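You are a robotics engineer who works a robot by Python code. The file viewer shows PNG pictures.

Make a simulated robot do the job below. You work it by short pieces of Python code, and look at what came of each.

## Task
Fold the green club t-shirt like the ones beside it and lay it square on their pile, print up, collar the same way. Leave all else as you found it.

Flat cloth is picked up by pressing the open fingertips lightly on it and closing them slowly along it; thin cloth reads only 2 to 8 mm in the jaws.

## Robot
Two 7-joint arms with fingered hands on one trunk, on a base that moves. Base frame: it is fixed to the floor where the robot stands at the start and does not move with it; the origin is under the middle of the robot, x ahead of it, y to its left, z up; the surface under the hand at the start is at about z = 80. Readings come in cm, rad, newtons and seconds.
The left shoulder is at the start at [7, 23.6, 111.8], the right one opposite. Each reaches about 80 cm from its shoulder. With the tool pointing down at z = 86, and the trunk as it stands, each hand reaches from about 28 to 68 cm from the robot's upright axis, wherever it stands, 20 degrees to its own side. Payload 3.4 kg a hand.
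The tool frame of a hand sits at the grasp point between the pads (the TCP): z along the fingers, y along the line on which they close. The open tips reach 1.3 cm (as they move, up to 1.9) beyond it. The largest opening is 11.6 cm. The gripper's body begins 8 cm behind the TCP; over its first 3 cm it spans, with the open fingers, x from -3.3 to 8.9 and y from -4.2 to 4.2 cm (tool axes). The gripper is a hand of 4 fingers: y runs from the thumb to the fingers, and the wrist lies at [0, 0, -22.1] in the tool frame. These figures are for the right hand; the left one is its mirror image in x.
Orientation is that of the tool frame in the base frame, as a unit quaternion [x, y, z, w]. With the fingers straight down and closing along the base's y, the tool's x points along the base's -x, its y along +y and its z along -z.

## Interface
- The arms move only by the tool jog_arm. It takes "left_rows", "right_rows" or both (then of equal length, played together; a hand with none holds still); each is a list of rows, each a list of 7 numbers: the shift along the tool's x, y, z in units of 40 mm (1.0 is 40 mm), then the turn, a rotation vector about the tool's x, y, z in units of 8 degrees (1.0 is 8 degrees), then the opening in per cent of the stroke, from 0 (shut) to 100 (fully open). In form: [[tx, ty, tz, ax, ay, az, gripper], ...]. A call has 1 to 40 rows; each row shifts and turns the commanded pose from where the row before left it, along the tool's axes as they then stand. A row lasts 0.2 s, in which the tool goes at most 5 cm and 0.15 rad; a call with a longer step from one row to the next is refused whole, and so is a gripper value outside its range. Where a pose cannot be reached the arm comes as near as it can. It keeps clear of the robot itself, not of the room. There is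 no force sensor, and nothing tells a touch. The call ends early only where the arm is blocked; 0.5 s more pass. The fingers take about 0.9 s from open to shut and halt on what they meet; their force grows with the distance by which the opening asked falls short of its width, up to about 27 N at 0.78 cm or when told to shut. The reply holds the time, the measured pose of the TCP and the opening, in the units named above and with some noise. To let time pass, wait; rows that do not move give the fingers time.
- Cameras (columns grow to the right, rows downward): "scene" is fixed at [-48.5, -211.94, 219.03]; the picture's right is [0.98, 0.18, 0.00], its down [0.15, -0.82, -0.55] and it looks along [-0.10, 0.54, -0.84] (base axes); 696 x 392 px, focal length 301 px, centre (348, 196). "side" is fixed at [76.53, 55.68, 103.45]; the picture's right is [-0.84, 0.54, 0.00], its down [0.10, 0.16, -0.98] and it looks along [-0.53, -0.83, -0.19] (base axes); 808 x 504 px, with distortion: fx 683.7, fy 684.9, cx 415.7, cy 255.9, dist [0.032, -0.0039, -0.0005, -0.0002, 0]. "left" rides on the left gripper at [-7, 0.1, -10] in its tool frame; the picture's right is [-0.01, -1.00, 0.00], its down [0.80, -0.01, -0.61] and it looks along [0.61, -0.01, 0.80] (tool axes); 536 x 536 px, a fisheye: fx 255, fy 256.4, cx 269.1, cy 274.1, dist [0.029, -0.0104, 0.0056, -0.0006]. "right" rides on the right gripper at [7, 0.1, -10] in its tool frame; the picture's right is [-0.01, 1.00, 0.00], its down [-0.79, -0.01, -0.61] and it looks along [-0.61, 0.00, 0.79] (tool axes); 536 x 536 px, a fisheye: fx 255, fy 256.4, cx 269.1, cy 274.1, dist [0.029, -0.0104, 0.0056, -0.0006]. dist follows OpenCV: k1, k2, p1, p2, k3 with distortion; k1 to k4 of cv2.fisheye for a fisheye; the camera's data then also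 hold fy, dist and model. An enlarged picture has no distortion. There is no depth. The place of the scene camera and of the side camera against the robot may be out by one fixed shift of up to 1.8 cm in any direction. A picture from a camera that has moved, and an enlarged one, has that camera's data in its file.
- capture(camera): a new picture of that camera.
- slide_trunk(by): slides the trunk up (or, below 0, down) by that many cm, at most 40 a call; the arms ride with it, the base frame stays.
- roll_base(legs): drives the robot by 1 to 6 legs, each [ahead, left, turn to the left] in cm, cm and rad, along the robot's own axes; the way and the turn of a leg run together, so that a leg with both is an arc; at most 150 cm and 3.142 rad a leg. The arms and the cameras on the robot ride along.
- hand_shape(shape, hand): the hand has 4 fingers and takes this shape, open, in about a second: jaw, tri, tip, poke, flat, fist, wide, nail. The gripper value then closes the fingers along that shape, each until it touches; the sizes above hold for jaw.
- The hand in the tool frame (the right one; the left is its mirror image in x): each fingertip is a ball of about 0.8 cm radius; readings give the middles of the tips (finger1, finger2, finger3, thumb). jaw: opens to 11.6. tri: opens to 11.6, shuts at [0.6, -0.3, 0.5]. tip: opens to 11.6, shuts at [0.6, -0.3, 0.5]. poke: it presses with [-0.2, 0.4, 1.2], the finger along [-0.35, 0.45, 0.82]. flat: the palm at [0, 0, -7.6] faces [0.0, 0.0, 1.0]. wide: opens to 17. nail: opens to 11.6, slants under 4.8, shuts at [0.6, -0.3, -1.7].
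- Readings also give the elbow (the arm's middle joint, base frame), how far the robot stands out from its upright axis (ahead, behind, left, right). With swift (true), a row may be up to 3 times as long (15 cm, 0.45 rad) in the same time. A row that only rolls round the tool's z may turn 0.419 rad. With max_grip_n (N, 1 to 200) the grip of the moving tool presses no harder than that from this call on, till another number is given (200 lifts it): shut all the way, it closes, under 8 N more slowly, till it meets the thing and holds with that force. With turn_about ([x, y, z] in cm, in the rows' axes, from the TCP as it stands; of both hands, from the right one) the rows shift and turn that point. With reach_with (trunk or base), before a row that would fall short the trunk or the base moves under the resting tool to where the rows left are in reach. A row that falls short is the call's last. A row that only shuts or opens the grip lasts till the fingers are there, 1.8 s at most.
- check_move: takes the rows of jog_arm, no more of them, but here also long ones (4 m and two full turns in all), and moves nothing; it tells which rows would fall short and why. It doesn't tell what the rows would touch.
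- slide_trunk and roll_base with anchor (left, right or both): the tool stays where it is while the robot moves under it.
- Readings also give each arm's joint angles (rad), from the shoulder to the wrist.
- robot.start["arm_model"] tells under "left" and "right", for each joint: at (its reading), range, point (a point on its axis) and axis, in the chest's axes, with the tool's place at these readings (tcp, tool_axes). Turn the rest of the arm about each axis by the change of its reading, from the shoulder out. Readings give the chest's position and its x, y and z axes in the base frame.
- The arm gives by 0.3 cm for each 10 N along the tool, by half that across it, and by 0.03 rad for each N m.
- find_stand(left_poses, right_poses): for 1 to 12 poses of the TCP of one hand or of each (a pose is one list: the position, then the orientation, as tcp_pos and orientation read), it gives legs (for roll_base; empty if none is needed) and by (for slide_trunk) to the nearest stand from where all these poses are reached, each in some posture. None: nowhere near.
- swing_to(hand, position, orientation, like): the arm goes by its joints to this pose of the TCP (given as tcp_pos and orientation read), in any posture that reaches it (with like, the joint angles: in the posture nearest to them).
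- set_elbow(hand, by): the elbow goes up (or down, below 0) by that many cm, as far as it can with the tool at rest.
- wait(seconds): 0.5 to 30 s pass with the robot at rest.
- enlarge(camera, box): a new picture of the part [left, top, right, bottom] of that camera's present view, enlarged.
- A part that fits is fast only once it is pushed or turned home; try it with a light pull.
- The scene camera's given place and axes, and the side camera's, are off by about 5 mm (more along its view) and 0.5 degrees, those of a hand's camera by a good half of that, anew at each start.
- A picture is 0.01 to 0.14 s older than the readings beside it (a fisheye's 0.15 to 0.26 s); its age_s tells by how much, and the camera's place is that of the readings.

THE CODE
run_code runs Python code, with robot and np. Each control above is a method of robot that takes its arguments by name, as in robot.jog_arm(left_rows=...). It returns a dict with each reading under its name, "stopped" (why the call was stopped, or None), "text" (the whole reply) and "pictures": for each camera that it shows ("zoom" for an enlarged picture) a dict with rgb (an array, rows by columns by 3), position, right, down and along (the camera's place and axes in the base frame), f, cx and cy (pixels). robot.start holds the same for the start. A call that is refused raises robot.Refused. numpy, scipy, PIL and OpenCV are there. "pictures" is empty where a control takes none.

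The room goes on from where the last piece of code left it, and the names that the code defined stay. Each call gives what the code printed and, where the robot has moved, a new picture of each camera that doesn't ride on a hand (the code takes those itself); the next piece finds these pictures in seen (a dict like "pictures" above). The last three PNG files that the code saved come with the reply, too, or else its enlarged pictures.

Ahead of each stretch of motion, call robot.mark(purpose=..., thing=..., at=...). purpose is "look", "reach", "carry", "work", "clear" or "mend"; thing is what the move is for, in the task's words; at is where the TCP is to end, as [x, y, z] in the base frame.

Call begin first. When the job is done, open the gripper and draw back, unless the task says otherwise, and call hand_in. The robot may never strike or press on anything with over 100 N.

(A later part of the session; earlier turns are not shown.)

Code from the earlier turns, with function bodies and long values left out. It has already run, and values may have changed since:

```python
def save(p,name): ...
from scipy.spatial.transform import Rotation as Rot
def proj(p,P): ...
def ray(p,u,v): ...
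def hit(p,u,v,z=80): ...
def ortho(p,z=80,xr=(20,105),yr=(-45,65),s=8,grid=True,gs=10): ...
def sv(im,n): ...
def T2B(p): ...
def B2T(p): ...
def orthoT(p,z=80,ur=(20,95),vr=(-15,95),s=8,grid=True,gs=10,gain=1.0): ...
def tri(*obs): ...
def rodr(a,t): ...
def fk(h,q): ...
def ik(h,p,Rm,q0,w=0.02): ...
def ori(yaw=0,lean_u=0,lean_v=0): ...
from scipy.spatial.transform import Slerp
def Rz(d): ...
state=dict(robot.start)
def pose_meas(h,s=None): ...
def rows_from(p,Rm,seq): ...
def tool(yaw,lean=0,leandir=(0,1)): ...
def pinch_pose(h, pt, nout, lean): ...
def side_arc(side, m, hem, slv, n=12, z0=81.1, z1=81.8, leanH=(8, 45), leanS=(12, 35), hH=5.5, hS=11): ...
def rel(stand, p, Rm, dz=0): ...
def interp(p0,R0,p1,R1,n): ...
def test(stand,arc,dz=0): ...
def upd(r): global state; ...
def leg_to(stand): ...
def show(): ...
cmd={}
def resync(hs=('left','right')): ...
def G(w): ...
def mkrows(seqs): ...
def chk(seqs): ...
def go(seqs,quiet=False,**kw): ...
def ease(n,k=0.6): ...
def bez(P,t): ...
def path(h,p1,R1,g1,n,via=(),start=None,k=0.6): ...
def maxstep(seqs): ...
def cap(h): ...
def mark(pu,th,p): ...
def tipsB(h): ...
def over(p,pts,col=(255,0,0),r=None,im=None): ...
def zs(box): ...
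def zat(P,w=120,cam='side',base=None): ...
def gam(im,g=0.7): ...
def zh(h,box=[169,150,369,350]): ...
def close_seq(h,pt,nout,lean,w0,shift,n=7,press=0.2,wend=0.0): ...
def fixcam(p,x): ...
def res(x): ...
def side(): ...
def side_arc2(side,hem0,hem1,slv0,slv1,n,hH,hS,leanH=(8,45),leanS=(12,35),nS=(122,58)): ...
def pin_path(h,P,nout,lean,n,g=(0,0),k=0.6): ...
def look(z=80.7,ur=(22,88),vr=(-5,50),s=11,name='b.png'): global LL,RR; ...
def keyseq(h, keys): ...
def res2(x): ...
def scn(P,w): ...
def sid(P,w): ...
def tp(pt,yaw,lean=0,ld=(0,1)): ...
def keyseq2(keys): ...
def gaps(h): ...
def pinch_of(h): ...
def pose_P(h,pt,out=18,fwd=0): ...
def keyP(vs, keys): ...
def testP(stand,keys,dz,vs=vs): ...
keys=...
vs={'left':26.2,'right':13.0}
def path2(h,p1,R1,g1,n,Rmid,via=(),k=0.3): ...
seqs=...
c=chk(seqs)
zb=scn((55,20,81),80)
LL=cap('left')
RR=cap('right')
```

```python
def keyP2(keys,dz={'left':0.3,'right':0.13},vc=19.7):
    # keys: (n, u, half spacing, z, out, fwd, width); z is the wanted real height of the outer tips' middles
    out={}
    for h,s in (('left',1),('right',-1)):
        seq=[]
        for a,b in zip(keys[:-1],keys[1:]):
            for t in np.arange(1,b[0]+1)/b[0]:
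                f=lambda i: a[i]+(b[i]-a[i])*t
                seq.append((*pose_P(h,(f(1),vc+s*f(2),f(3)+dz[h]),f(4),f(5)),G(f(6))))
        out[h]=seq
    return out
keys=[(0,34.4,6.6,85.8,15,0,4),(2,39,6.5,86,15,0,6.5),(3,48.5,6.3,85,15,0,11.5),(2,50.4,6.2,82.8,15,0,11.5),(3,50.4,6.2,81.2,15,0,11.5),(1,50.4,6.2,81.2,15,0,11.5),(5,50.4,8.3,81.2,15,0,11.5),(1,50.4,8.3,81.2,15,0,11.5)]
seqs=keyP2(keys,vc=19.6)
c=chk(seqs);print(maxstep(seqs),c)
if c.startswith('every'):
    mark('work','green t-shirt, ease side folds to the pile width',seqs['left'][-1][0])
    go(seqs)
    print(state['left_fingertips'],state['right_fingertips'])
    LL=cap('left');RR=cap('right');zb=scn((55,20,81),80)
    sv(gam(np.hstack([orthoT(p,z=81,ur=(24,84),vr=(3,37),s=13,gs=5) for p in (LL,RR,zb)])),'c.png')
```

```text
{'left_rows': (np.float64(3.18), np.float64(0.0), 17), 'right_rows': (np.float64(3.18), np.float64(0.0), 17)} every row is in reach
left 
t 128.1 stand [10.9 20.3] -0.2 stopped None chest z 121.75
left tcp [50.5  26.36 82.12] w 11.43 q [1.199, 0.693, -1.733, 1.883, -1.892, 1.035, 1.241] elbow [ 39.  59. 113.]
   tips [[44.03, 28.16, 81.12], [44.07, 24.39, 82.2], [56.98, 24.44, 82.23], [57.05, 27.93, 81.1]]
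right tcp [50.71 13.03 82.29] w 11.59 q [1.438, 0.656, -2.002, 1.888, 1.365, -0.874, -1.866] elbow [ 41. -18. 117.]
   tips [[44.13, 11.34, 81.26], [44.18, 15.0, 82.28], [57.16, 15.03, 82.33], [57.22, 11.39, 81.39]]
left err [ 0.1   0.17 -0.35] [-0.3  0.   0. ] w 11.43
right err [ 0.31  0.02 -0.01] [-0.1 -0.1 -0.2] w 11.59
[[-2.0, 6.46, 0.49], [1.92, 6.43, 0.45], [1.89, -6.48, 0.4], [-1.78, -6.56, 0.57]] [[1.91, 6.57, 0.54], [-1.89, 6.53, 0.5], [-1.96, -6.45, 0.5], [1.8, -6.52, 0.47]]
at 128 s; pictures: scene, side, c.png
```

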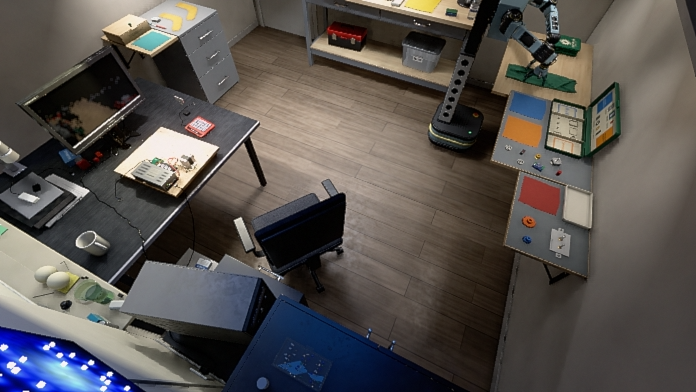

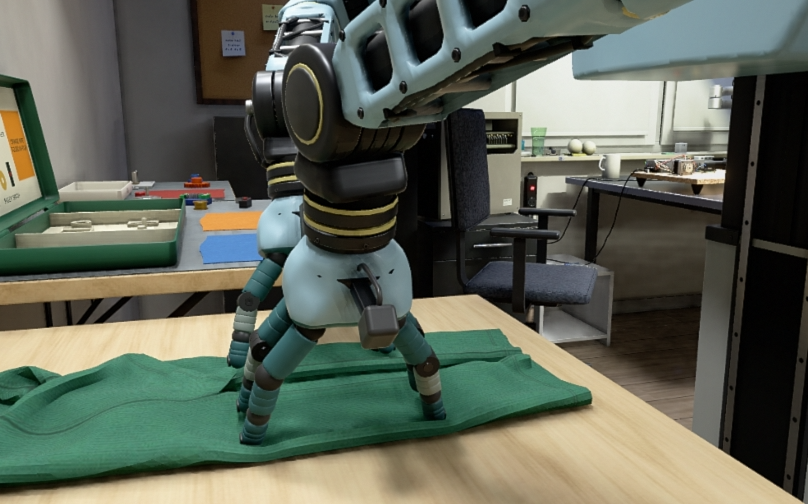

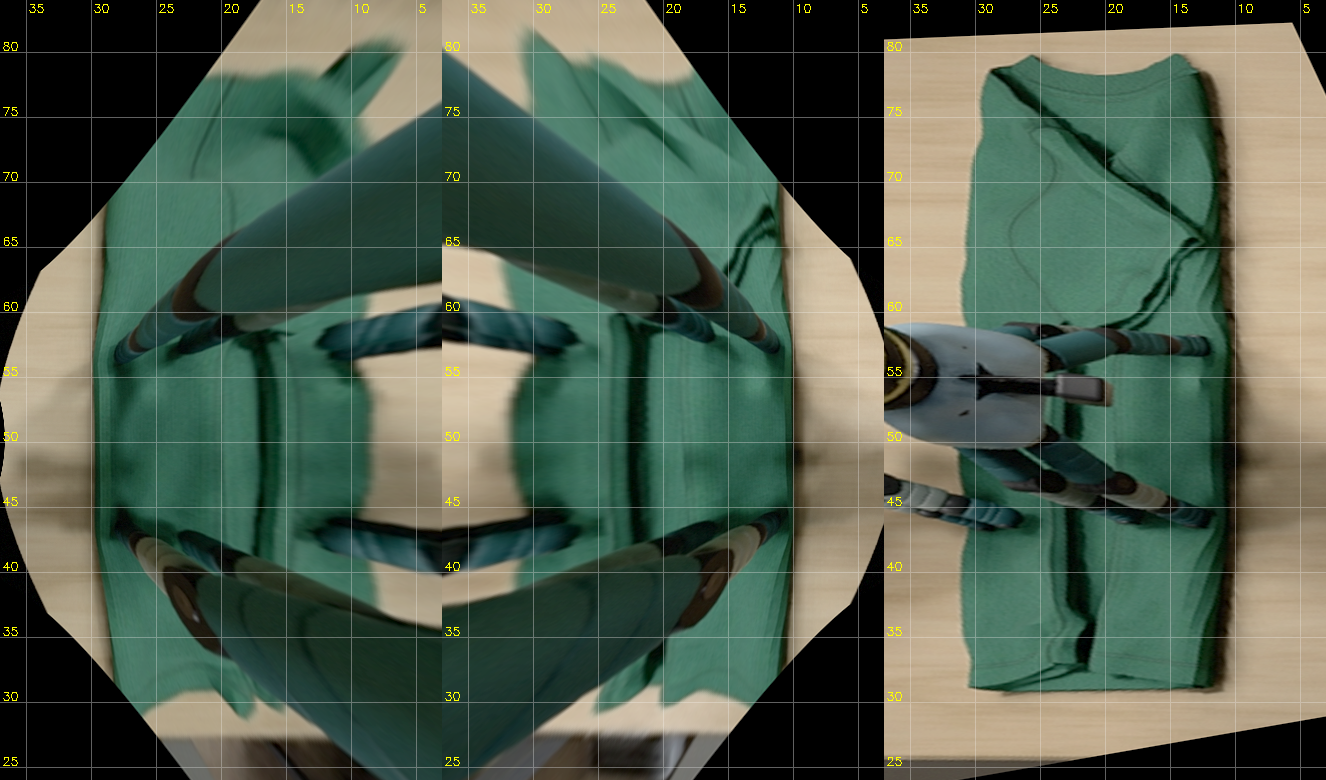

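```python
DZ={'left':0.37,'right':0.1}
keys=[(0,50.4,8.3,81.2,15,0,11.5),(2,50.4,8.3,84,15,0,11.5),(2,46,7.6,85.5,15,0,8.5),(3,36.5,6.6,85,15,0,4.0),(2,34.6,6.4,82.8,15,0,4.0),(3,34.6,6.4,81.15,15,0,4.0),(1,34.6,6.4,81.15,15,0,4.0),(3,34.6,7.6,81.15,15,0,4.0),(1,34.6,7.6,81.05,15,0,4.0)]
seqs=keyP2(keys,dz=DZ,vc=19.55)
c=chk(seqs);print(maxstep(seqs),c)
if c.startswith('every'):
    mark('reach','green t-shirt, hem',seqs['left'][-1][0])
    go(seqs)
    print(state['left_fingertips'],state['right_fingertips'])
    sv(gam(np.hstack([zh('left',[139,120,399,380])['rgb'],zh('right',[139,120,399,380])['rgb']])),'b.png')
    sv(gam(sid((34,22,82),200)['rgb'],0.55),'a.png')
```

```text
{'left_rows': (np.float64(3.19), np.float64(0.0), 17), 'right_rows': (np.float64(3.19), np.float64(0.0), 17)} every row is in reach
left 
t 132.1 stand [10.9 20.3] -0.2 stopped None chest z 121.91
left tcp [34.56 25.48 82.17] w 3.84 q [1.096, 0.771, -1.908, 2.36, -2.342, 1.119, 1.738] elbow [ 37.  61. 111.]
   tips [[31.69, 27.14, 81.23], [31.83, 23.5, 82.25], [37.35, 23.5, 82.18], [37.39, 27.1, 81.17]]
right tcp [34.74 13.92 82.23] w 4.04 q [1.344, 0.719, -2.138, 2.368, 0.822, -0.983, -1.286] elbow [ 39. -20. 115.]
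   tips [[31.86, 12.17, 81.33], [31.92, 15.91, 82.2], [37.44, 15.91, 82.35], [37.56, 12.17, 81.28]]
left err [-0.04  0.04 -0.22] [-0.3  0.   0.1] w 3.84
right err [0.14 0.27 0.11] [-0.1 -0.1 -0.2] w 4.04
[[-1.85, 2.87, 0.47], [1.93, 2.74, 0.45], [1.92, -2.78, 0.51], [-1.82, -2.83, 0.54]] [[1.93, 2.88, 0.41], [-1.91, 2.83, 0.53], [-1.96, -2.69, 0.4], [1.93, -2.82, 0.48]]
at 132 s; pictures: scene, side, b.png, a.png
```

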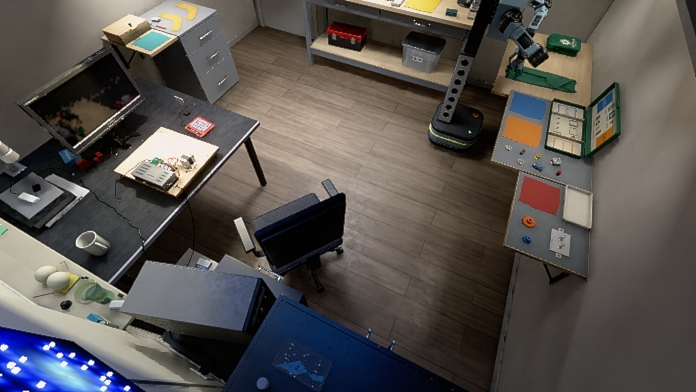

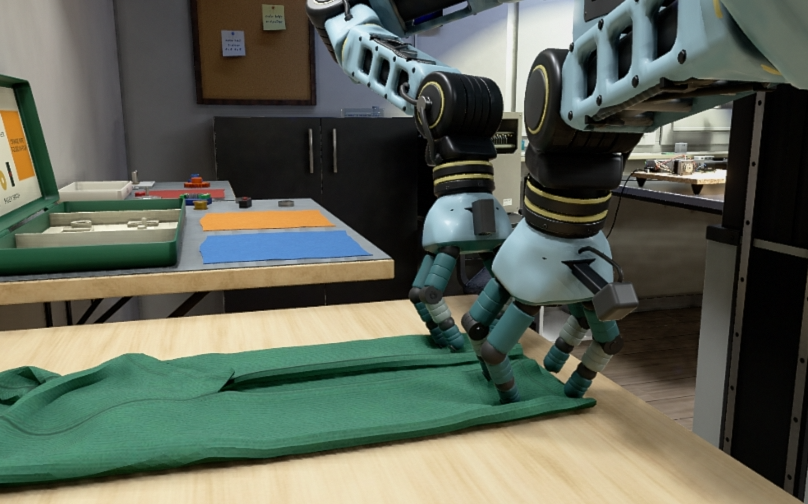

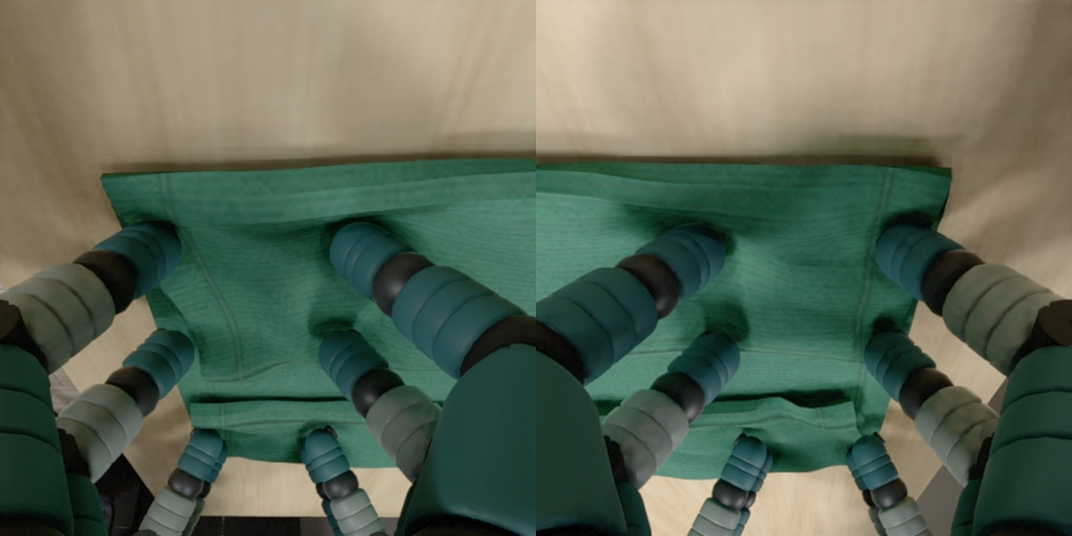

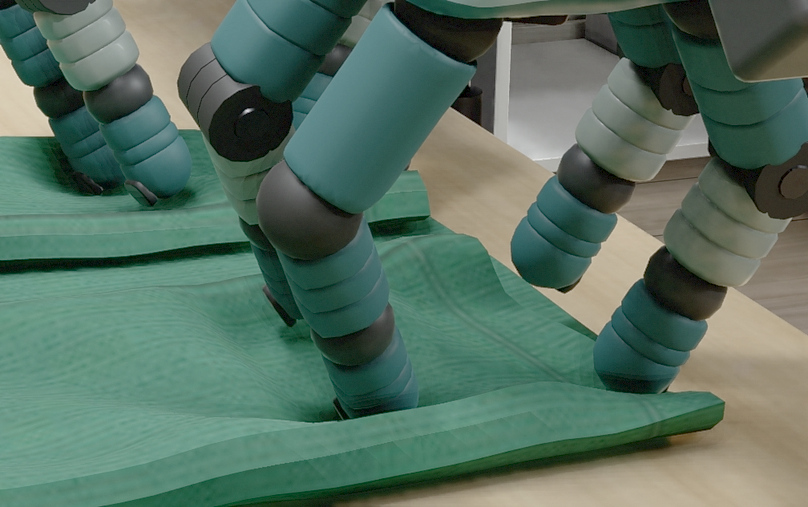

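```python
keys=[(0,34.6,7.6,81.05,15,0,4.0),(1,34.6,7.6,80.93,15,0,4.0),(7,36.35,7.6,80.93,15,0,0.5),(1,36.35,7.6,80.93,15,0,0),(2,36.35,7.6,80.93,15,0,0)]
seqs=keyP2(keys,dz=DZ,vc=19.55)
mark('reach','green t-shirt, pinch hem',seqs['left'][-1][0])
go(seqs,max_grip_n=14)
print([gaps(h) for h in('left','right')])
sv(gam(np.hstack([zh('left',[139,120,399,380])['rgb'],zh('right',[139,120,399,380])['rgb']])),'b.png')
sv(gam(sid((35,22,82),200)['rgb'],0.55),'a.png')
```

```text
t 135.1 stand [10.9 20.3] -0.2 stopped None chest z 121.9
left tcp [36.26 25.53 82.09] w 1.19 q [1.112, 0.77, -1.885, 2.313, -2.288, 1.098, 1.686] elbow [ 37.  61. 112.]
   tips [[35.54, 27.34, 81.45], [35.47, 23.59, 82.36], [37.17, 23.68, 82.41], [37.28, 27.18, 81.31]]
right tcp [36.52 13.61 81.97] w 1.36 q [1.367, 0.717, -2.128, 2.321, 0.888, -0.953, -1.346] elbow [ 39. -20. 116.]
   tips [[35.6, 11.82, 81.43], [35.79, 15.5, 82.23], [37.39, 15.42, 82.24], [37.63, 11.9, 81.21]]
left err [-0.09  0.08 -0.18] [-0.4 -0.1  0. ] w 1.19
right err [ 0.17 -0.04 -0.03] [-0.2 -0.1 -0.2] w 1.36
[(np.float64(1.7), np.float64(1.75)), (np.float64(1.6), np.float64(2.04))]
at 135 s; pictures: scene, side, b.png, a.png
```

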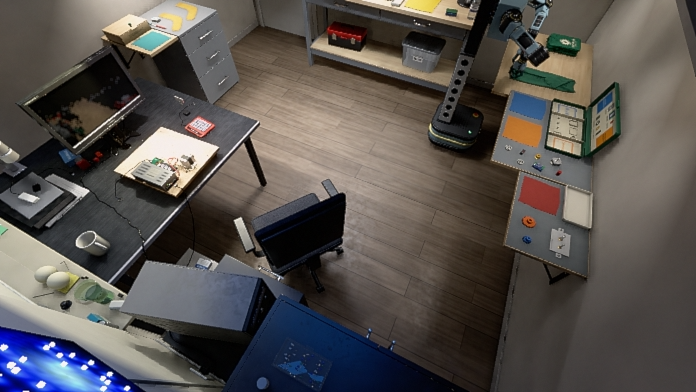

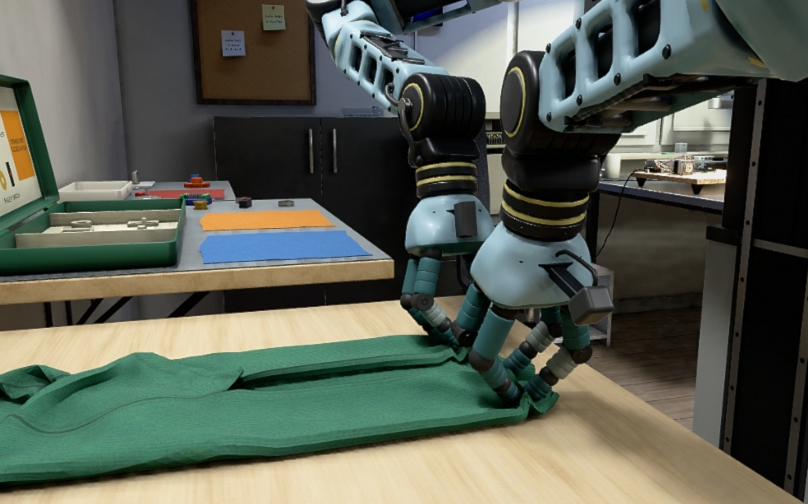

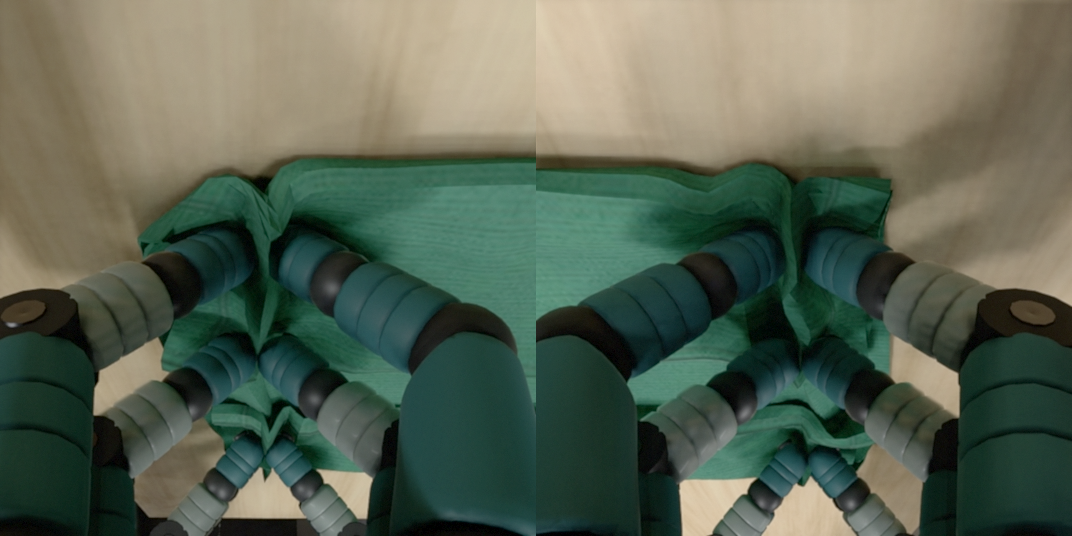

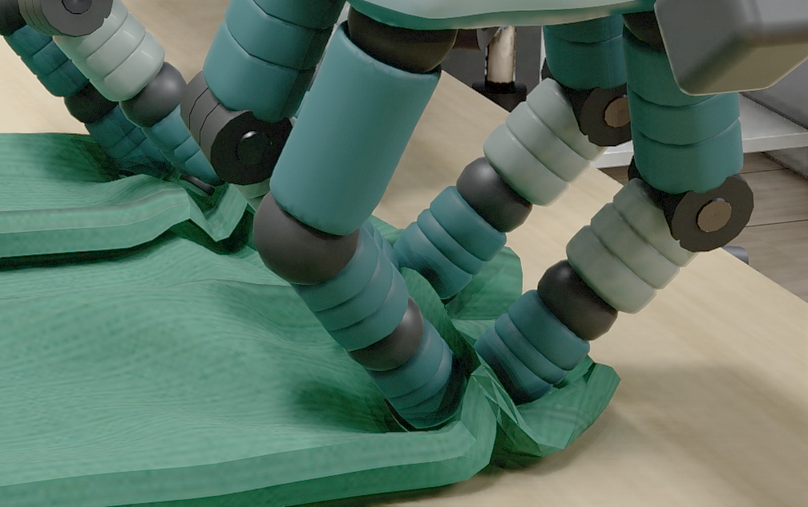

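```python
keys=[(0,36.35,7.6,80.93,15,0,0),(1,36.4,7.6,81.6,15,0,0),(2,37.6,7.6,84.6,15,0,0),(3,41,7.6,89.6,15,0,0),(3,45.5,7.6,93,15,2,0),(1,47,7.6,93.5,15,3,0)]
seqs=keyP2(keys,dz=DZ,vc=19.55)
c=chk(seqs);print(maxstep(seqs),c)
if c.startswith('every'):
    mark('work','green t-shirt, fold hem up to the shoulders',seqs['left'][-1][0])
    go(seqs)
    print([gaps(h) for h in('left','right')])
    LL=cap('left');RR=cap('right')
    sv(gam(np.hstack([LL['rgb'],RR['rgb']])),'b.png')
    sv(gam(scn((55,20,85),70)['rgb'],0.6),'c.png')
```

```text
{'left_rows': (np.float64(2.02), np.float64(0.017), 10), 'right_rows': (np.float64(2.02), np.float64(0.017), 10)} every row is in reach
left 
t 137.8 stand [10.9 20.3] -0.2 stopped None chest z 122.1
left tcp [46.95 25.66 94.67] w 1.16 q [1.415, 0.766, -1.616, 2.142, -1.649, 1.251, 1.375] elbow [ 40.  61. 119.]
   tips [[46.21, 27.45, 94.12], [46.17, 23.72, 94.98], [47.87, 23.8, 94.94], [47.93, 27.31, 93.85]]
right tcp [47.26 13.83 94.57] w 1.34 q [1.669, 0.756, -1.873, 2.143, 1.606, -1.093, -1.787] elbow [ 40. -20. 123.]
   tips [[46.44, 12.04, 93.98], [46.54, 15.72, 94.86], [48.14, 15.63, 94.79], [48.28, 12.05, 93.73]]
left err [-0.1   0.21 -0.17] [-0.2  0.1 -0.1] w 1.16
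right err [ 0.21  0.17 -0.  ] [-0.4 -0.1 -0.3] w 1.34
[(np.float64(1.7), np.float64(1.74)), (np.float64(1.6), np.float64(1.86))]
at 140 s; pictures: scene, side, b.png, c.png
```

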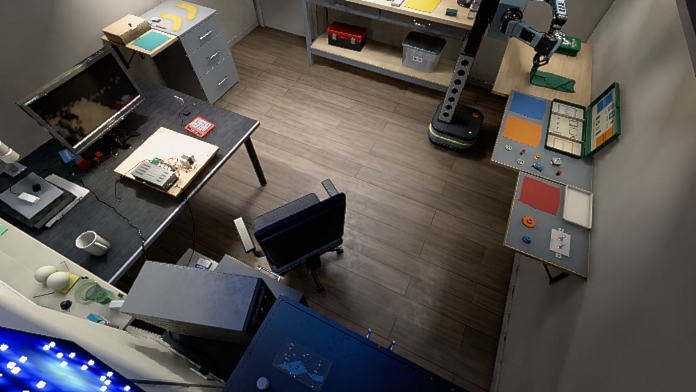

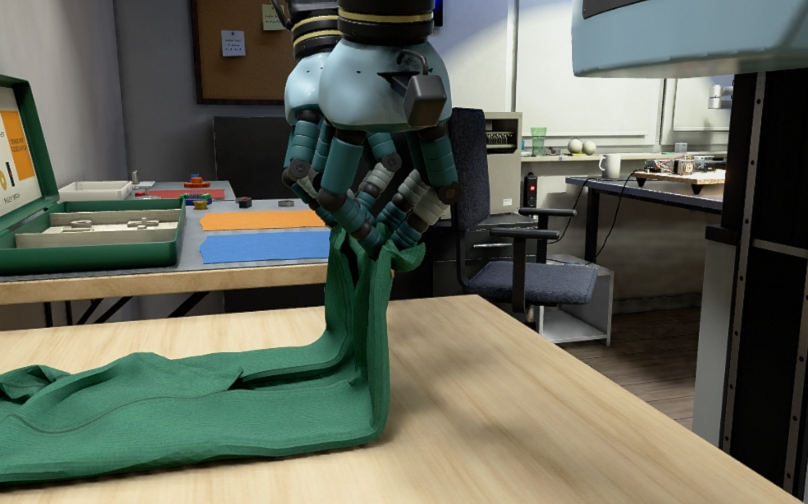

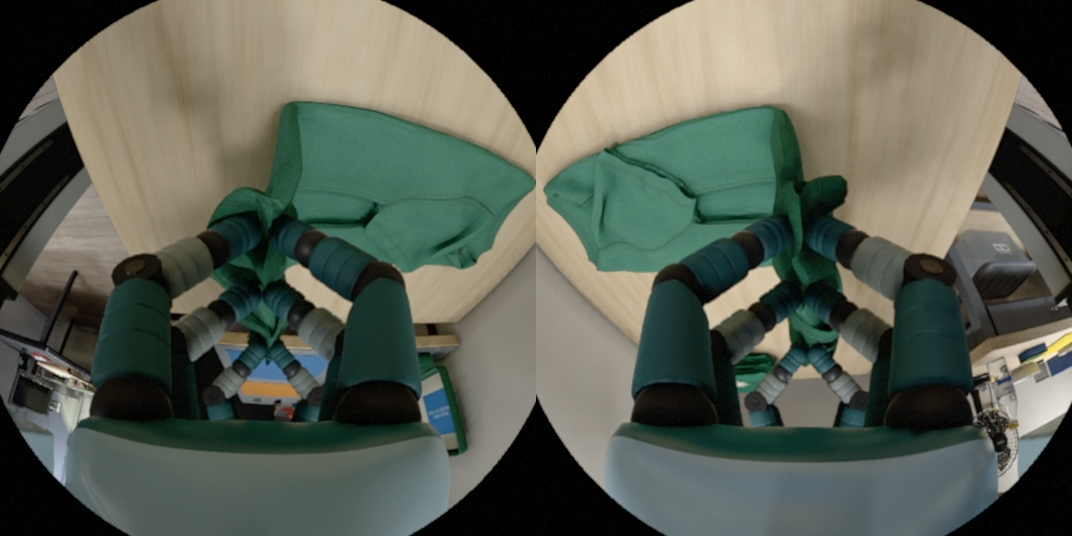

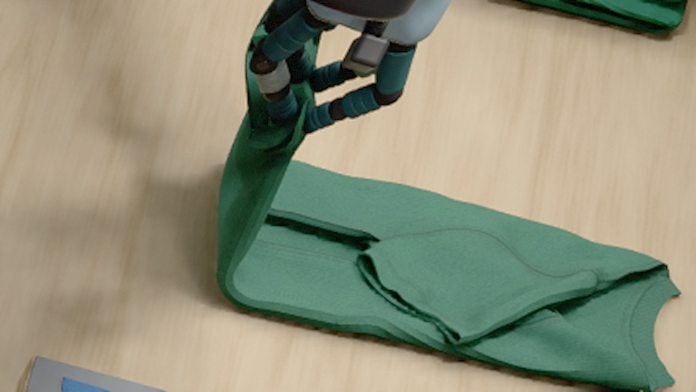

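```python
def base_move(legs):
    e={h:(B2T(pose_meas(h)[0])-cmd[h][0],) for h in cmd}
    x0,y0,h0=state['robot x, y, heading']
    r=upd(robot.roll_base(legs=legs))
    x1,y1,h1=state['robot x, y, heading']
    A=Rz(np.degrees(h1-h0))
    for h in cmd:
        p,Rm,g=cmd[h]
        cmd[h]=(A@(p-B2T([x0,y0,0]))+B2T([x1,y1,0]),A@Rm,g)
        print(h,'err before',e[h][0].round(2),'after',(B2T(pose_meas(h)[0])-cmd[h][0]).round(2))
    show();return r
mark('work','green t-shirt, fold hem up to the shoulders',(56,19.6,94.5))
base_move([[9,0,0]])
def outer(h):
    p,Rm,g=cmd[h];return p+Rm@np.array([-1.9 if h=='left' else 1.9,0,0.5])
print(outer('left'),outer('right'))
def fromcur(seqs,n):
    # blend the first n rows from the present command, so a small base error is taken up smoothly
    return seqs
keys=[(0,outer('left')[0],7.6,93.5,15,3,0),(3,60.5,7.6,91.3,15,5,0),(3,65.5,7.6,87.6,15,8,0)]
seqs=keyP2(keys,dz=DZ,vc=19.7)
c=chk(seqs);print(maxstep(seqs),c)
if c.startswith('every'):
    mark('work','green t-shirt, fold hem up to the shoulders',seqs['left'][-1][0])
    go(seqs)
    LL=cap('left');RR=cap('right')
    sv(gam(np.hstack([orthoT(p,z=81,ur=(44,86),vr=(3,37),s=16,gs=5) for p in (LL,RR)])),'b.png')
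    sv(gam(scn((65,20,85),56)['rgb'],0.6),'c.png')
```

```text
left err before [-0.1   0.21 -0.17] after [-0.3   0.45 -0.16]
right err before [ 0.21  0.17 -0.  ] after [ 0.01  0.23 -0.09]
t 142.9 stand [20.3 20.2] -0.5 stopped None chest z 122.15
left tcp [56.23 25.65 94.68] w 1.15 q [1.415, 0.768, -1.616, 2.143, -1.648, 1.251, 1.375] elbow [ 49.  61. 118.]
   tips [[55.37, 27.39, 93.95], [55.45, 23.72, 94.99], [57.15, 23.8, 94.95], [57.21, 27.31, 93.86]]
right tcp [56.48 13.64 94.48] w 1.31 q [1.669, 0.756, -1.874, 2.145, 1.602, -1.091, -1.785] elbow [ 49. -20. 123.]
   tips [[55.66, 11.85, 93.88], [55.76, 15.54, 94.77], [57.36, 15.45, 94.7], [57.51, 12.06, 93.67]]
[56.48577774 26.90941728 93.87      ] [56.40977806 11.70960728 93.6       ]
{'left_rows': (np.float64(2.09), np.float64(0.017), 6), 'right_rows': (np.float64(2.09), np.float64(0.017), 6)} every row is in reach
left 
t 146.2 stand [20.3 20.2] -0.5 stopped None chest z 122.24
left tcp [65.47 25.94 88.73] w 1.15 q [1.316, 0.583, -1.614, 1.613, -1.536, 1.237, 1.019] elbow [ 51.  56. 116.]
   tips [[64.54, 27.67, 88.08], [64.74, 24.0, 89.1], [66.43, 24.1, 88.92], [66.36, 27.61, 87.83]]
right tcp [65.54 13.97 88.68] w 1.31 q [1.501, 0.546, -1.855, 1.597, 1.768, -1.101, -2.162] elbow [ 52. -15. 120.]
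   tips [[64.69, 12.17, 88.16], [64.85, 15.85, 89.03], [66.43, 15.78, 88.83], [66.51, 12.39, 87.78]]
left err [-0.16  0.35 -0.21] [-0.1 -0.1  0.5] w 1.15
right err [-0.09  0.16  0.01] [-0.3 -0.2  0.1] w 1.31
at 149 s; pictures: scene, side, b.png, c.png
```

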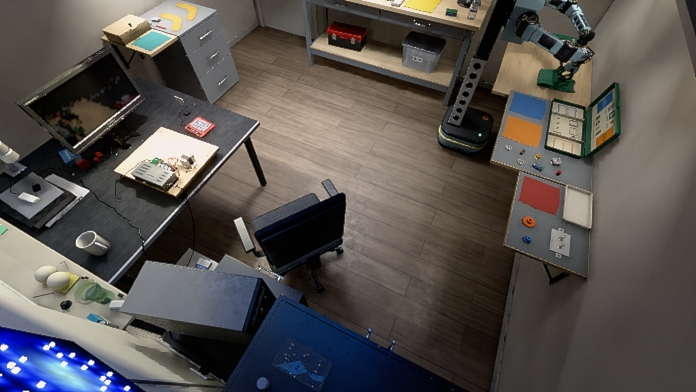

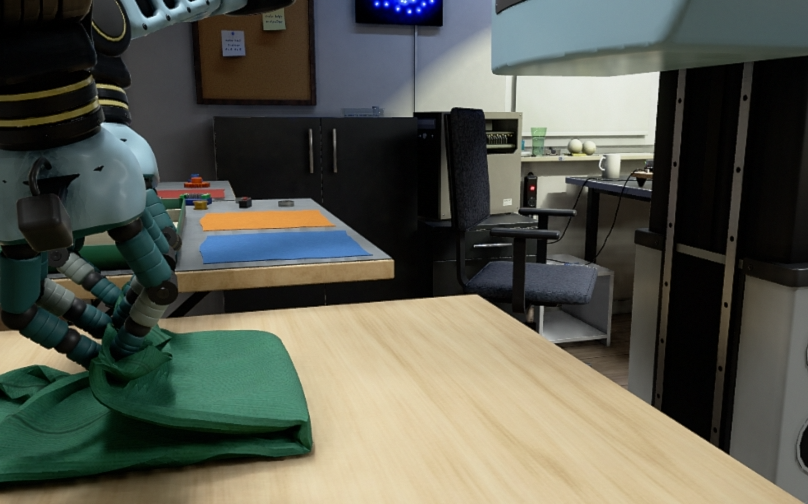

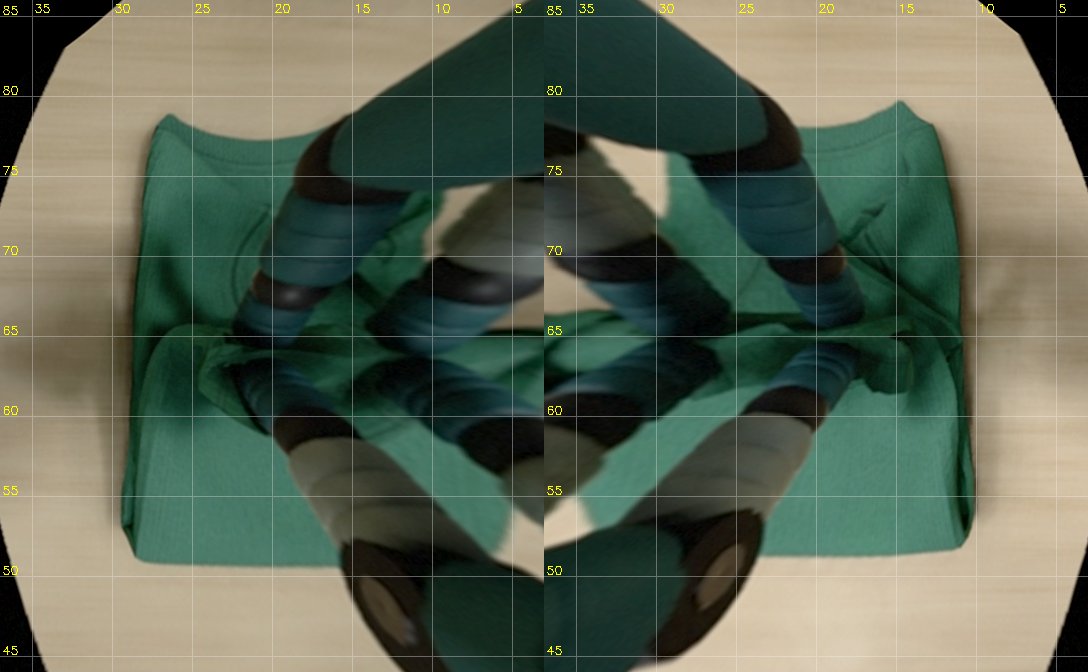

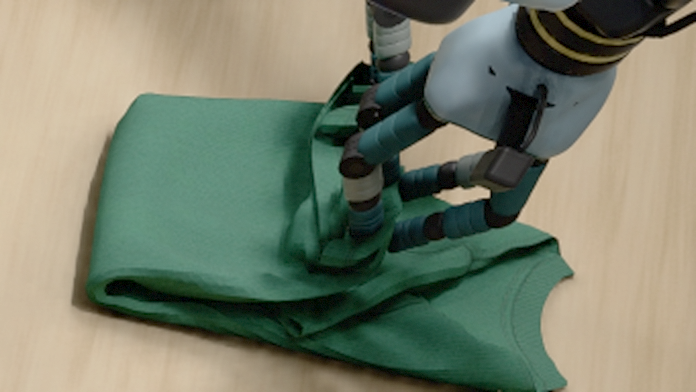

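```python
keys=[(0,65.5,7.6,87.6,15,8,0),(3,69.3,7.6,86.3,15,10,0),(3,72.0,7.6,84.9,15,10,0)]
seqs=keyP2(keys,dz=DZ,vc=19.7)
c=chk(seqs);print(maxstep(seqs),c)
if c.startswith('every'):
    mark('work','green t-shirt, fold hem up to the shoulders',seqs['left'][-1][0])
    go(seqs)
    LL=cap('left');RR=cap('right')
    sv(gam(np.hstack([orthoT(p,z=81,ur=(44,86),vr=(3,37),s=16,gs=5) for p in (LL,RR)])),'b.png')
    zb=scn((66,20,83),56);sv(gam(zb['rgb'],0.6),'c.png')
    zc=sid((57,22,82),240);sv(gam(zc['rgb'],0.6),'a.png')
```

```text
{'left_rows': (np.float64(1.35), np.float64(0.012), 6), 'right_rows': (np.float64(1.35), np.float64(0.012), 6)} every row is in reach
left 
t 154.1 stand [20.3 20.2] -0.5 stopped None chest z 122.24
left tcp [71.91 26.03 86.02] w 1.13 q [1.279, 0.38, -1.585, 1.155, -1.457, 1.285, 0.756] elbow [ 53.  51. 114.]
   tips [[70.95, 27.76, 85.41], [71.2, 24.09, 86.42], [72.88, 24.19, 86.17], [72.76, 27.7, 85.08]]
right tcp [72.17 14.02 85.92] w 1.31 q [1.391, 0.346, -1.782, 1.119, 1.854, -1.201, -2.438] elbow [ 53. -10. 117.]
   tips [[71.3, 12.23, 85.42], [71.48, 15.91, 86.3], [73.06, 15.84, 86.04], [73.11, 12.45, 84.98]]
left err [-0.26  0.44 -0.21] [-0.1  0.1  0.6] w 1.13
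right err [-0.    0.22 -0.04] [-0.2 -0.2  0.2] w 1.31
at 158 s; pictures: scene, side, b.png, c.png, a.png
```

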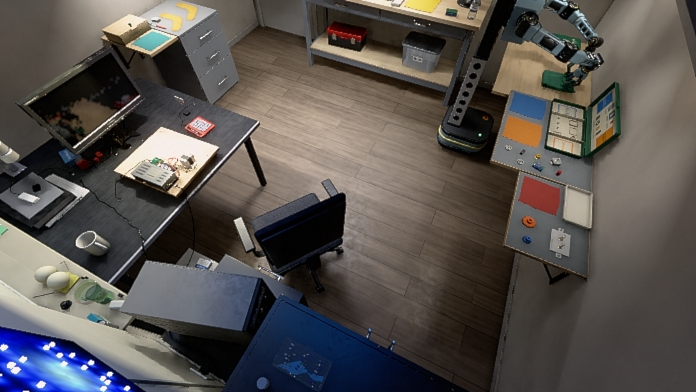

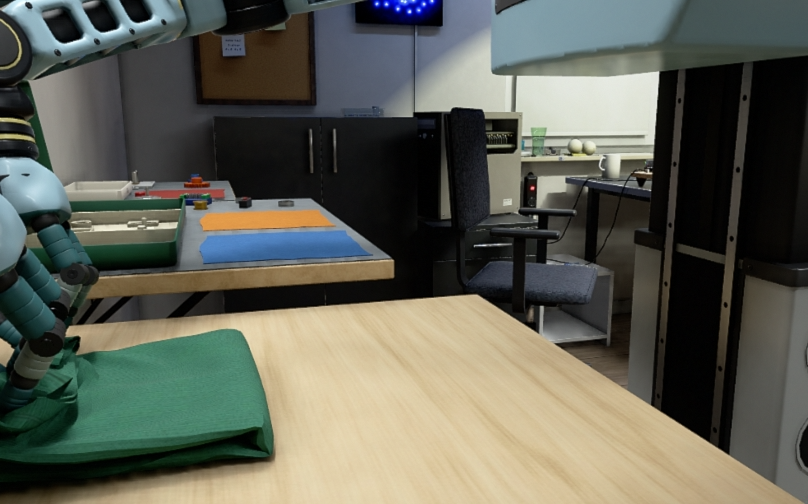

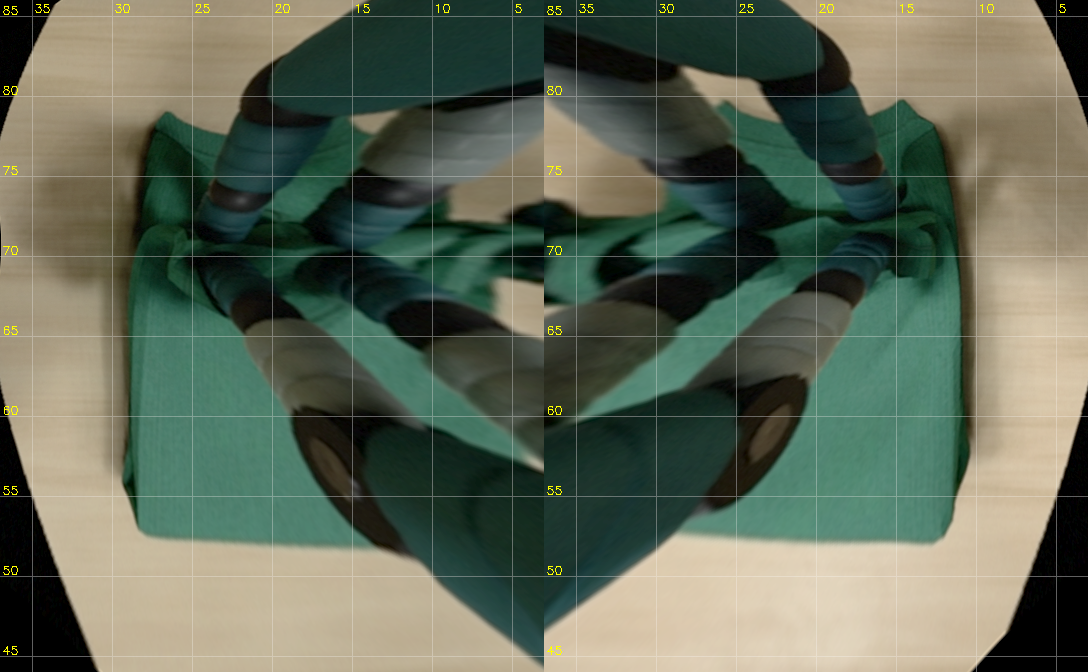

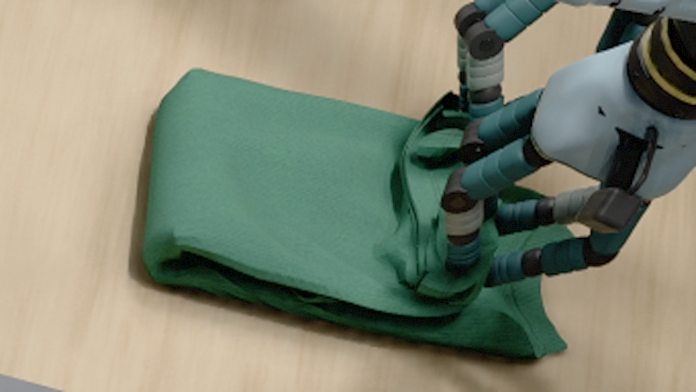

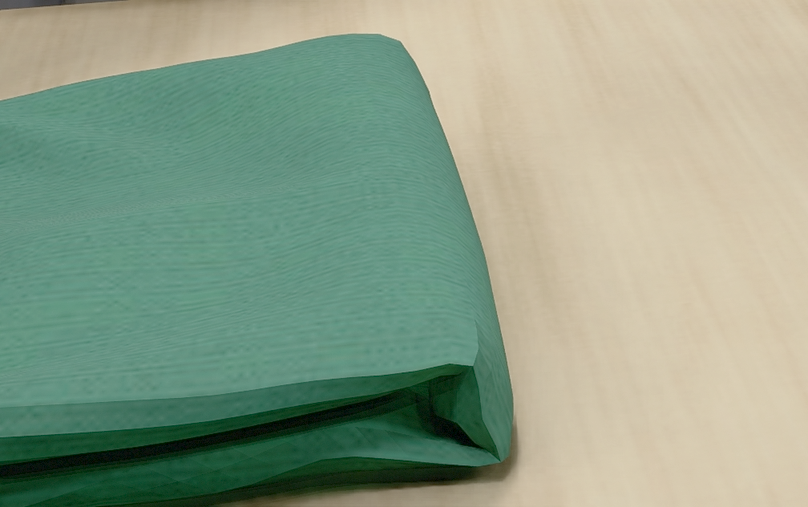

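```python
d=ray(zc,512,430);o=zc['position'];dT=B2T(d);oT=B2T(o);print('nose',oT+dT*(28.5-oT[1])/dT[1])
keys=[(0,72.0,7.6,84.9,15,10,0),(1,72.5,7.6,84.9,15,7,1.6),(2,73.9,7.6,85.0,15,-3,3.4),(2,76,7.5,85.1,14,-15,3.4),(3,79.5,7.4,84.8,13,-22,3.4),(3,82.8,7.4,84.3,13,-25,3.4),(2,82.8,7.5,87.5,13,-24,3.4),(2,80,7.8,90.5,14,-18,3.4)]
seqs=keyP2(keys,dz=DZ,vc=19.7)
c=chk(seqs);print(maxstep(seqs),c)
if c.startswith('every'):
    mark('work','green t-shirt, lay hem flat',seqs['left'][-1][0])
    go(seqs)
    LL=cap('left');RR=cap('right')
    sv(gam(np.hstack([orthoT(p,z=82,ur=(44,86),vr=(3,37),s=16,gs=5) for p in (LL,RR)])),'b.png')
    zb=scn((66,20,83),56);sv(gam(zb['rgb'],0.6),'c.png')
    zc=sid((63,22,82),300);sv(gam(zc['rgb'],0.6),'a.png')
```

```text
nose [55.25525301 28.5        80.65181961]
{'left_rows': (np.float64(2.06), np.float64(0.105), 15), 'right_rows': (np.float64(2.06), np.float64(0.105), 15)} every row is in reach
left 
t 164.6 stand [20.3 20.2] -0.5 stopped None chest z 122.02
left tcp [79.56 26.19 91.55] w 3.44 q [1.403, 0.485, -1.639, 1.401, -1.817, 1.014, 0.948] elbow [ 52.  54. 117.]
   tips [[77.58, 27.91, 89.85], [77.16, 24.16, 90.72], [81.91, 24.26, 92.23], [82.16, 27.87, 91.52]]
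right tcp [79.75 13.49 91.49] w 3.4 q [1.564, 0.452, -1.874, 1.384, 1.494, -0.888, -2.201] elbow [ 53. -13. 121.]
   tips [[77.56, 11.68, 89.78], [77.37, 15.46, 90.77], [82.13, 15.51, 92.19], [82.43, 11.85, 91.37]]
left err [-0.14  0.41 -0.22] [-0.2 -0.2  0.3] w 3.44
right err [ 0.04 -0.13 -0.01] [-0.1 -0.2  0.1] w 3.4
at 165 s; pictures: scene, side, b.png, c.png, a.png
```

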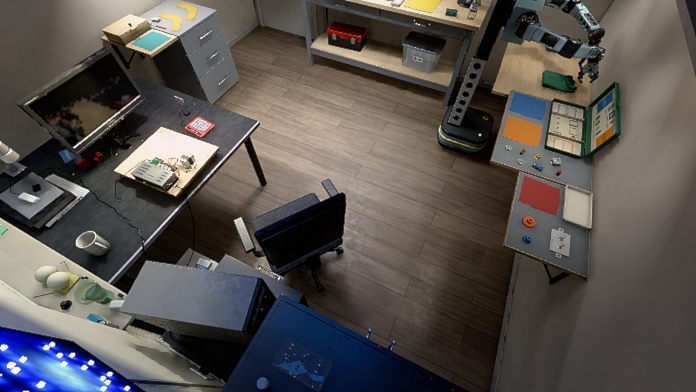

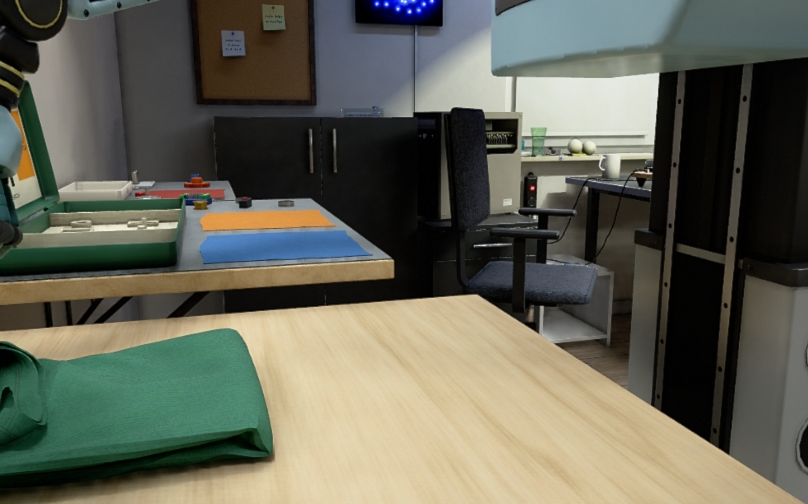

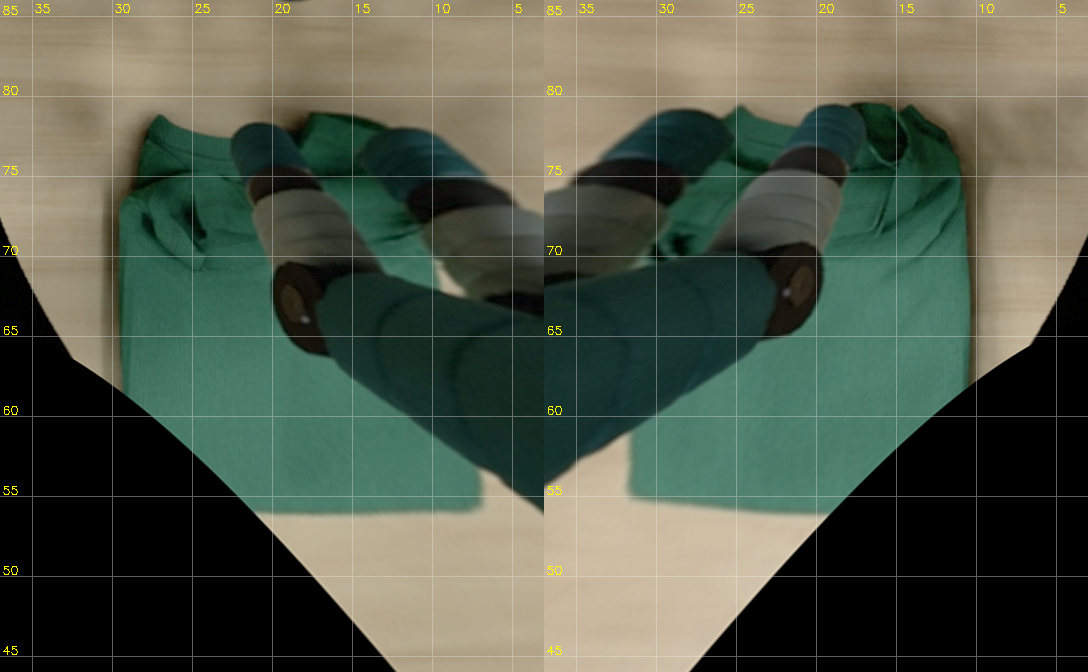

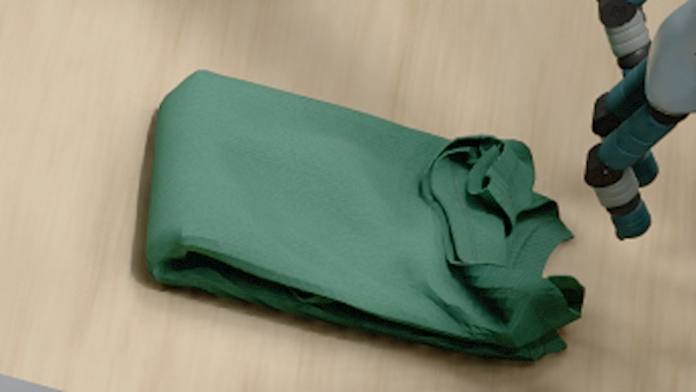

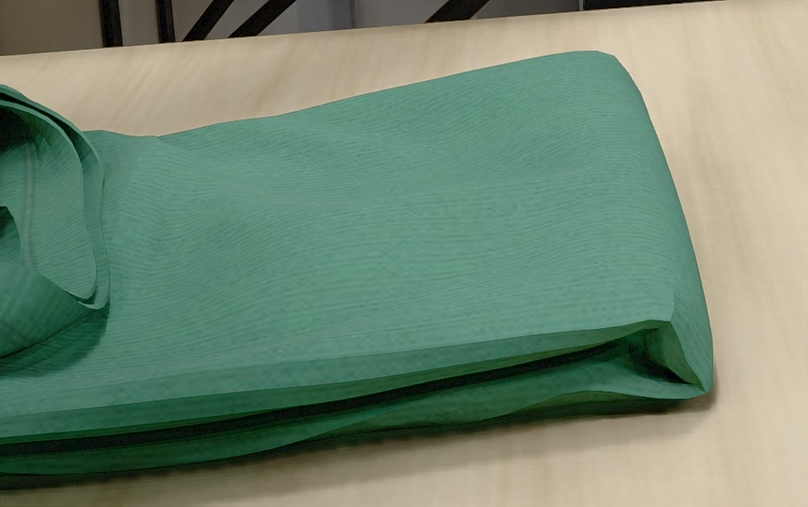

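```python
zb=scn((73,20,84),26);sv(gam(zb['rgb'],0.55),'c.png')
u,v=proj(LL,T2B([72,24,84]));zl=zh('left',[int(u-110),int(v-110),int(u+110),int(v+110)]);print(u,v)
u,v=proj(RR,T2B([73,16,84]));zr=zh('right',[int(u-110),int(v-110),int(u+110),int(v+110)]);print(u,v)
sv(gam(np.hstack([zl['rgb'],zr['rgb']]),0.55),'b.png')
zc=sid((70,22,84),150);sv(gam(zc['rgb'],0.55),'a.png')
```

```text
136.5746496348047 230.3151939648858
390.22954365278065 233.19218063419382
at 165 s; pictures: c.png, b.png, a.png
```

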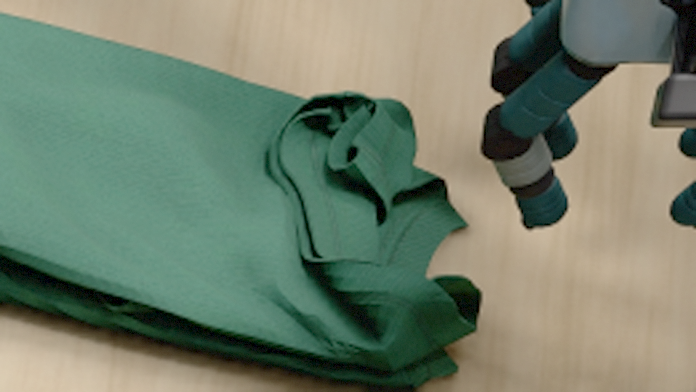

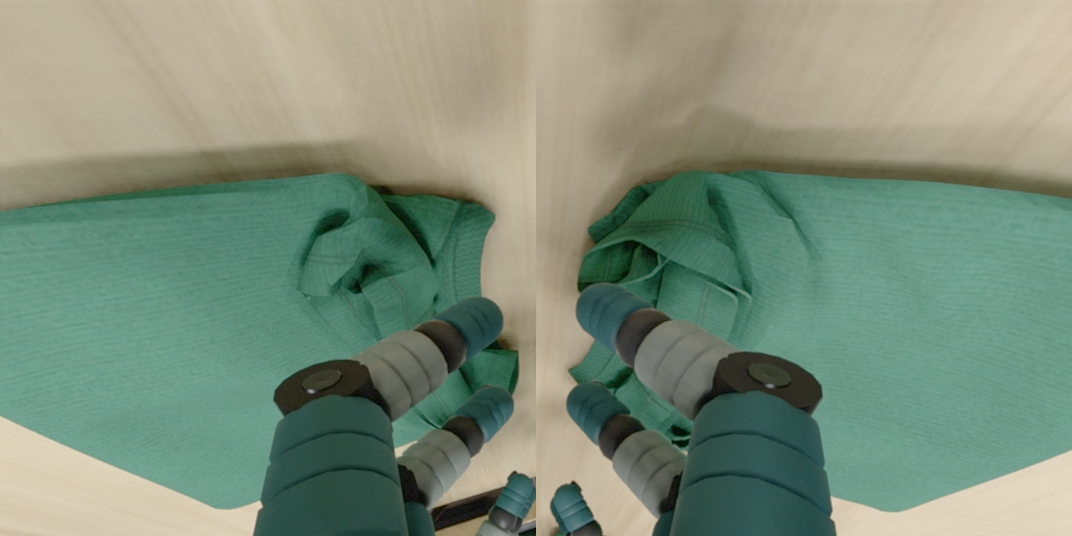

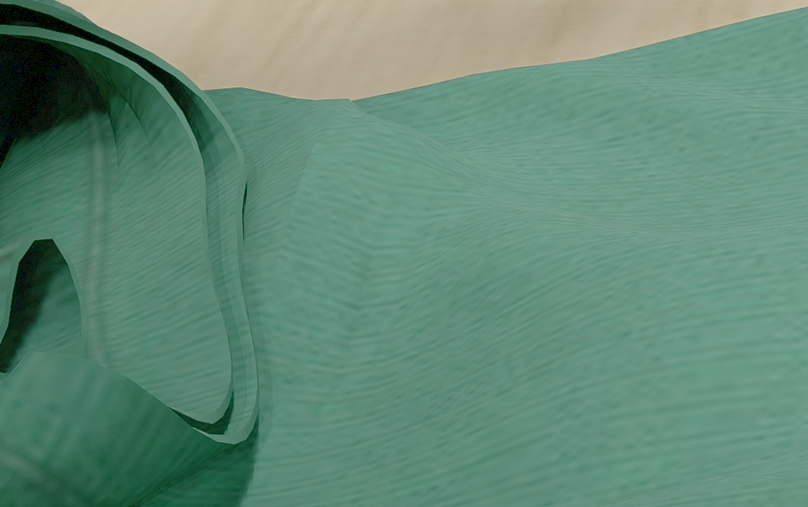

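```python
keys=[(0,80,7.8,90.5,14,-18,3.4),(3,72,6.9,90,12,-24,2.6),(2,68.9,6.5,87.5,11,-28,2.6),(3,68.6,6.4,84.8,11,-28,2.6),(5,75,6.4,84.7,11,-28,2.6),(5,81,6.4,84.2,11,-28,2.6),(2,82.8,6.4,84.0,11,-28,2.6),(2,82.8,6.8,87.5,12,-25,2.6),(2,80,7.6,90.5,14,-18,3.0)]
seqs=keyP2(keys,dz=DZ,vc=19.7)
c=chk(seqs);print(maxstep(seqs),c)
if c.startswith('every'):
    mark('mend','green t-shirt, curled hem',seqs['left'][-1][0])
    go(seqs)
    LL=cap('left');RR=cap('right')
    u,v=proj(LL,T2B([73,24,84]));zl=zh('left',[int(u-110),int(v-110),int(u+110),int(v+110)])
    u,v=proj(RR,T2B([73,16,84]));zr=zh('right',[int(u-110),int(v-110),int(u+110),int(v+110)])
    sv(gam(np.hstack([zl['rgb'],zr['rgb']]),0.55),'b.png')
    zb=scn((68,20,83),44);sv(gam(zb['rgb'],0.6),'c.png')
```

```text
{'left_rows': (np.float64(2.72), np.float64(0.064), 24), 'right_rows': (np.float64(2.72), np.float64(0.064), 24)} every row is in reach
left 
t 170.8 stand [20.3 20.2] -0.5 stopped None chest z 122.15
left tcp [79.44 26.1  91.62] w 3.02 q [1.407, 0.49, -1.649, 1.408, -1.81, 1.005, 0.949] elbow [ 52.  54. 118.]
   tips [[77.55, 27.84, 90.04], [77.24, 24.16, 90.9], [81.58, 24.12, 92.39], [81.93, 27.73, 91.61]]
right tcp [79.7  14.06 91.64] w 2.98 q [1.588, 0.436, -1.909, 1.391, 1.506, -0.869, -2.18] elbow [ 53. -13. 122.]
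   tips [[77.83, 12.35, 90.03], [77.58, 16.0, 90.87], [81.9, 16.0, 92.31], [82.13, 12.4, 91.57]]
left err [-0.26  0.52 -0.15] [-0.5 -0.1  0.3] w 3.02
right err [-0.01  0.23  0.14] [-0.2 -0.3  0.2] w 2.98
at 171 s; pictures: scene, side, b.png, c.png
```

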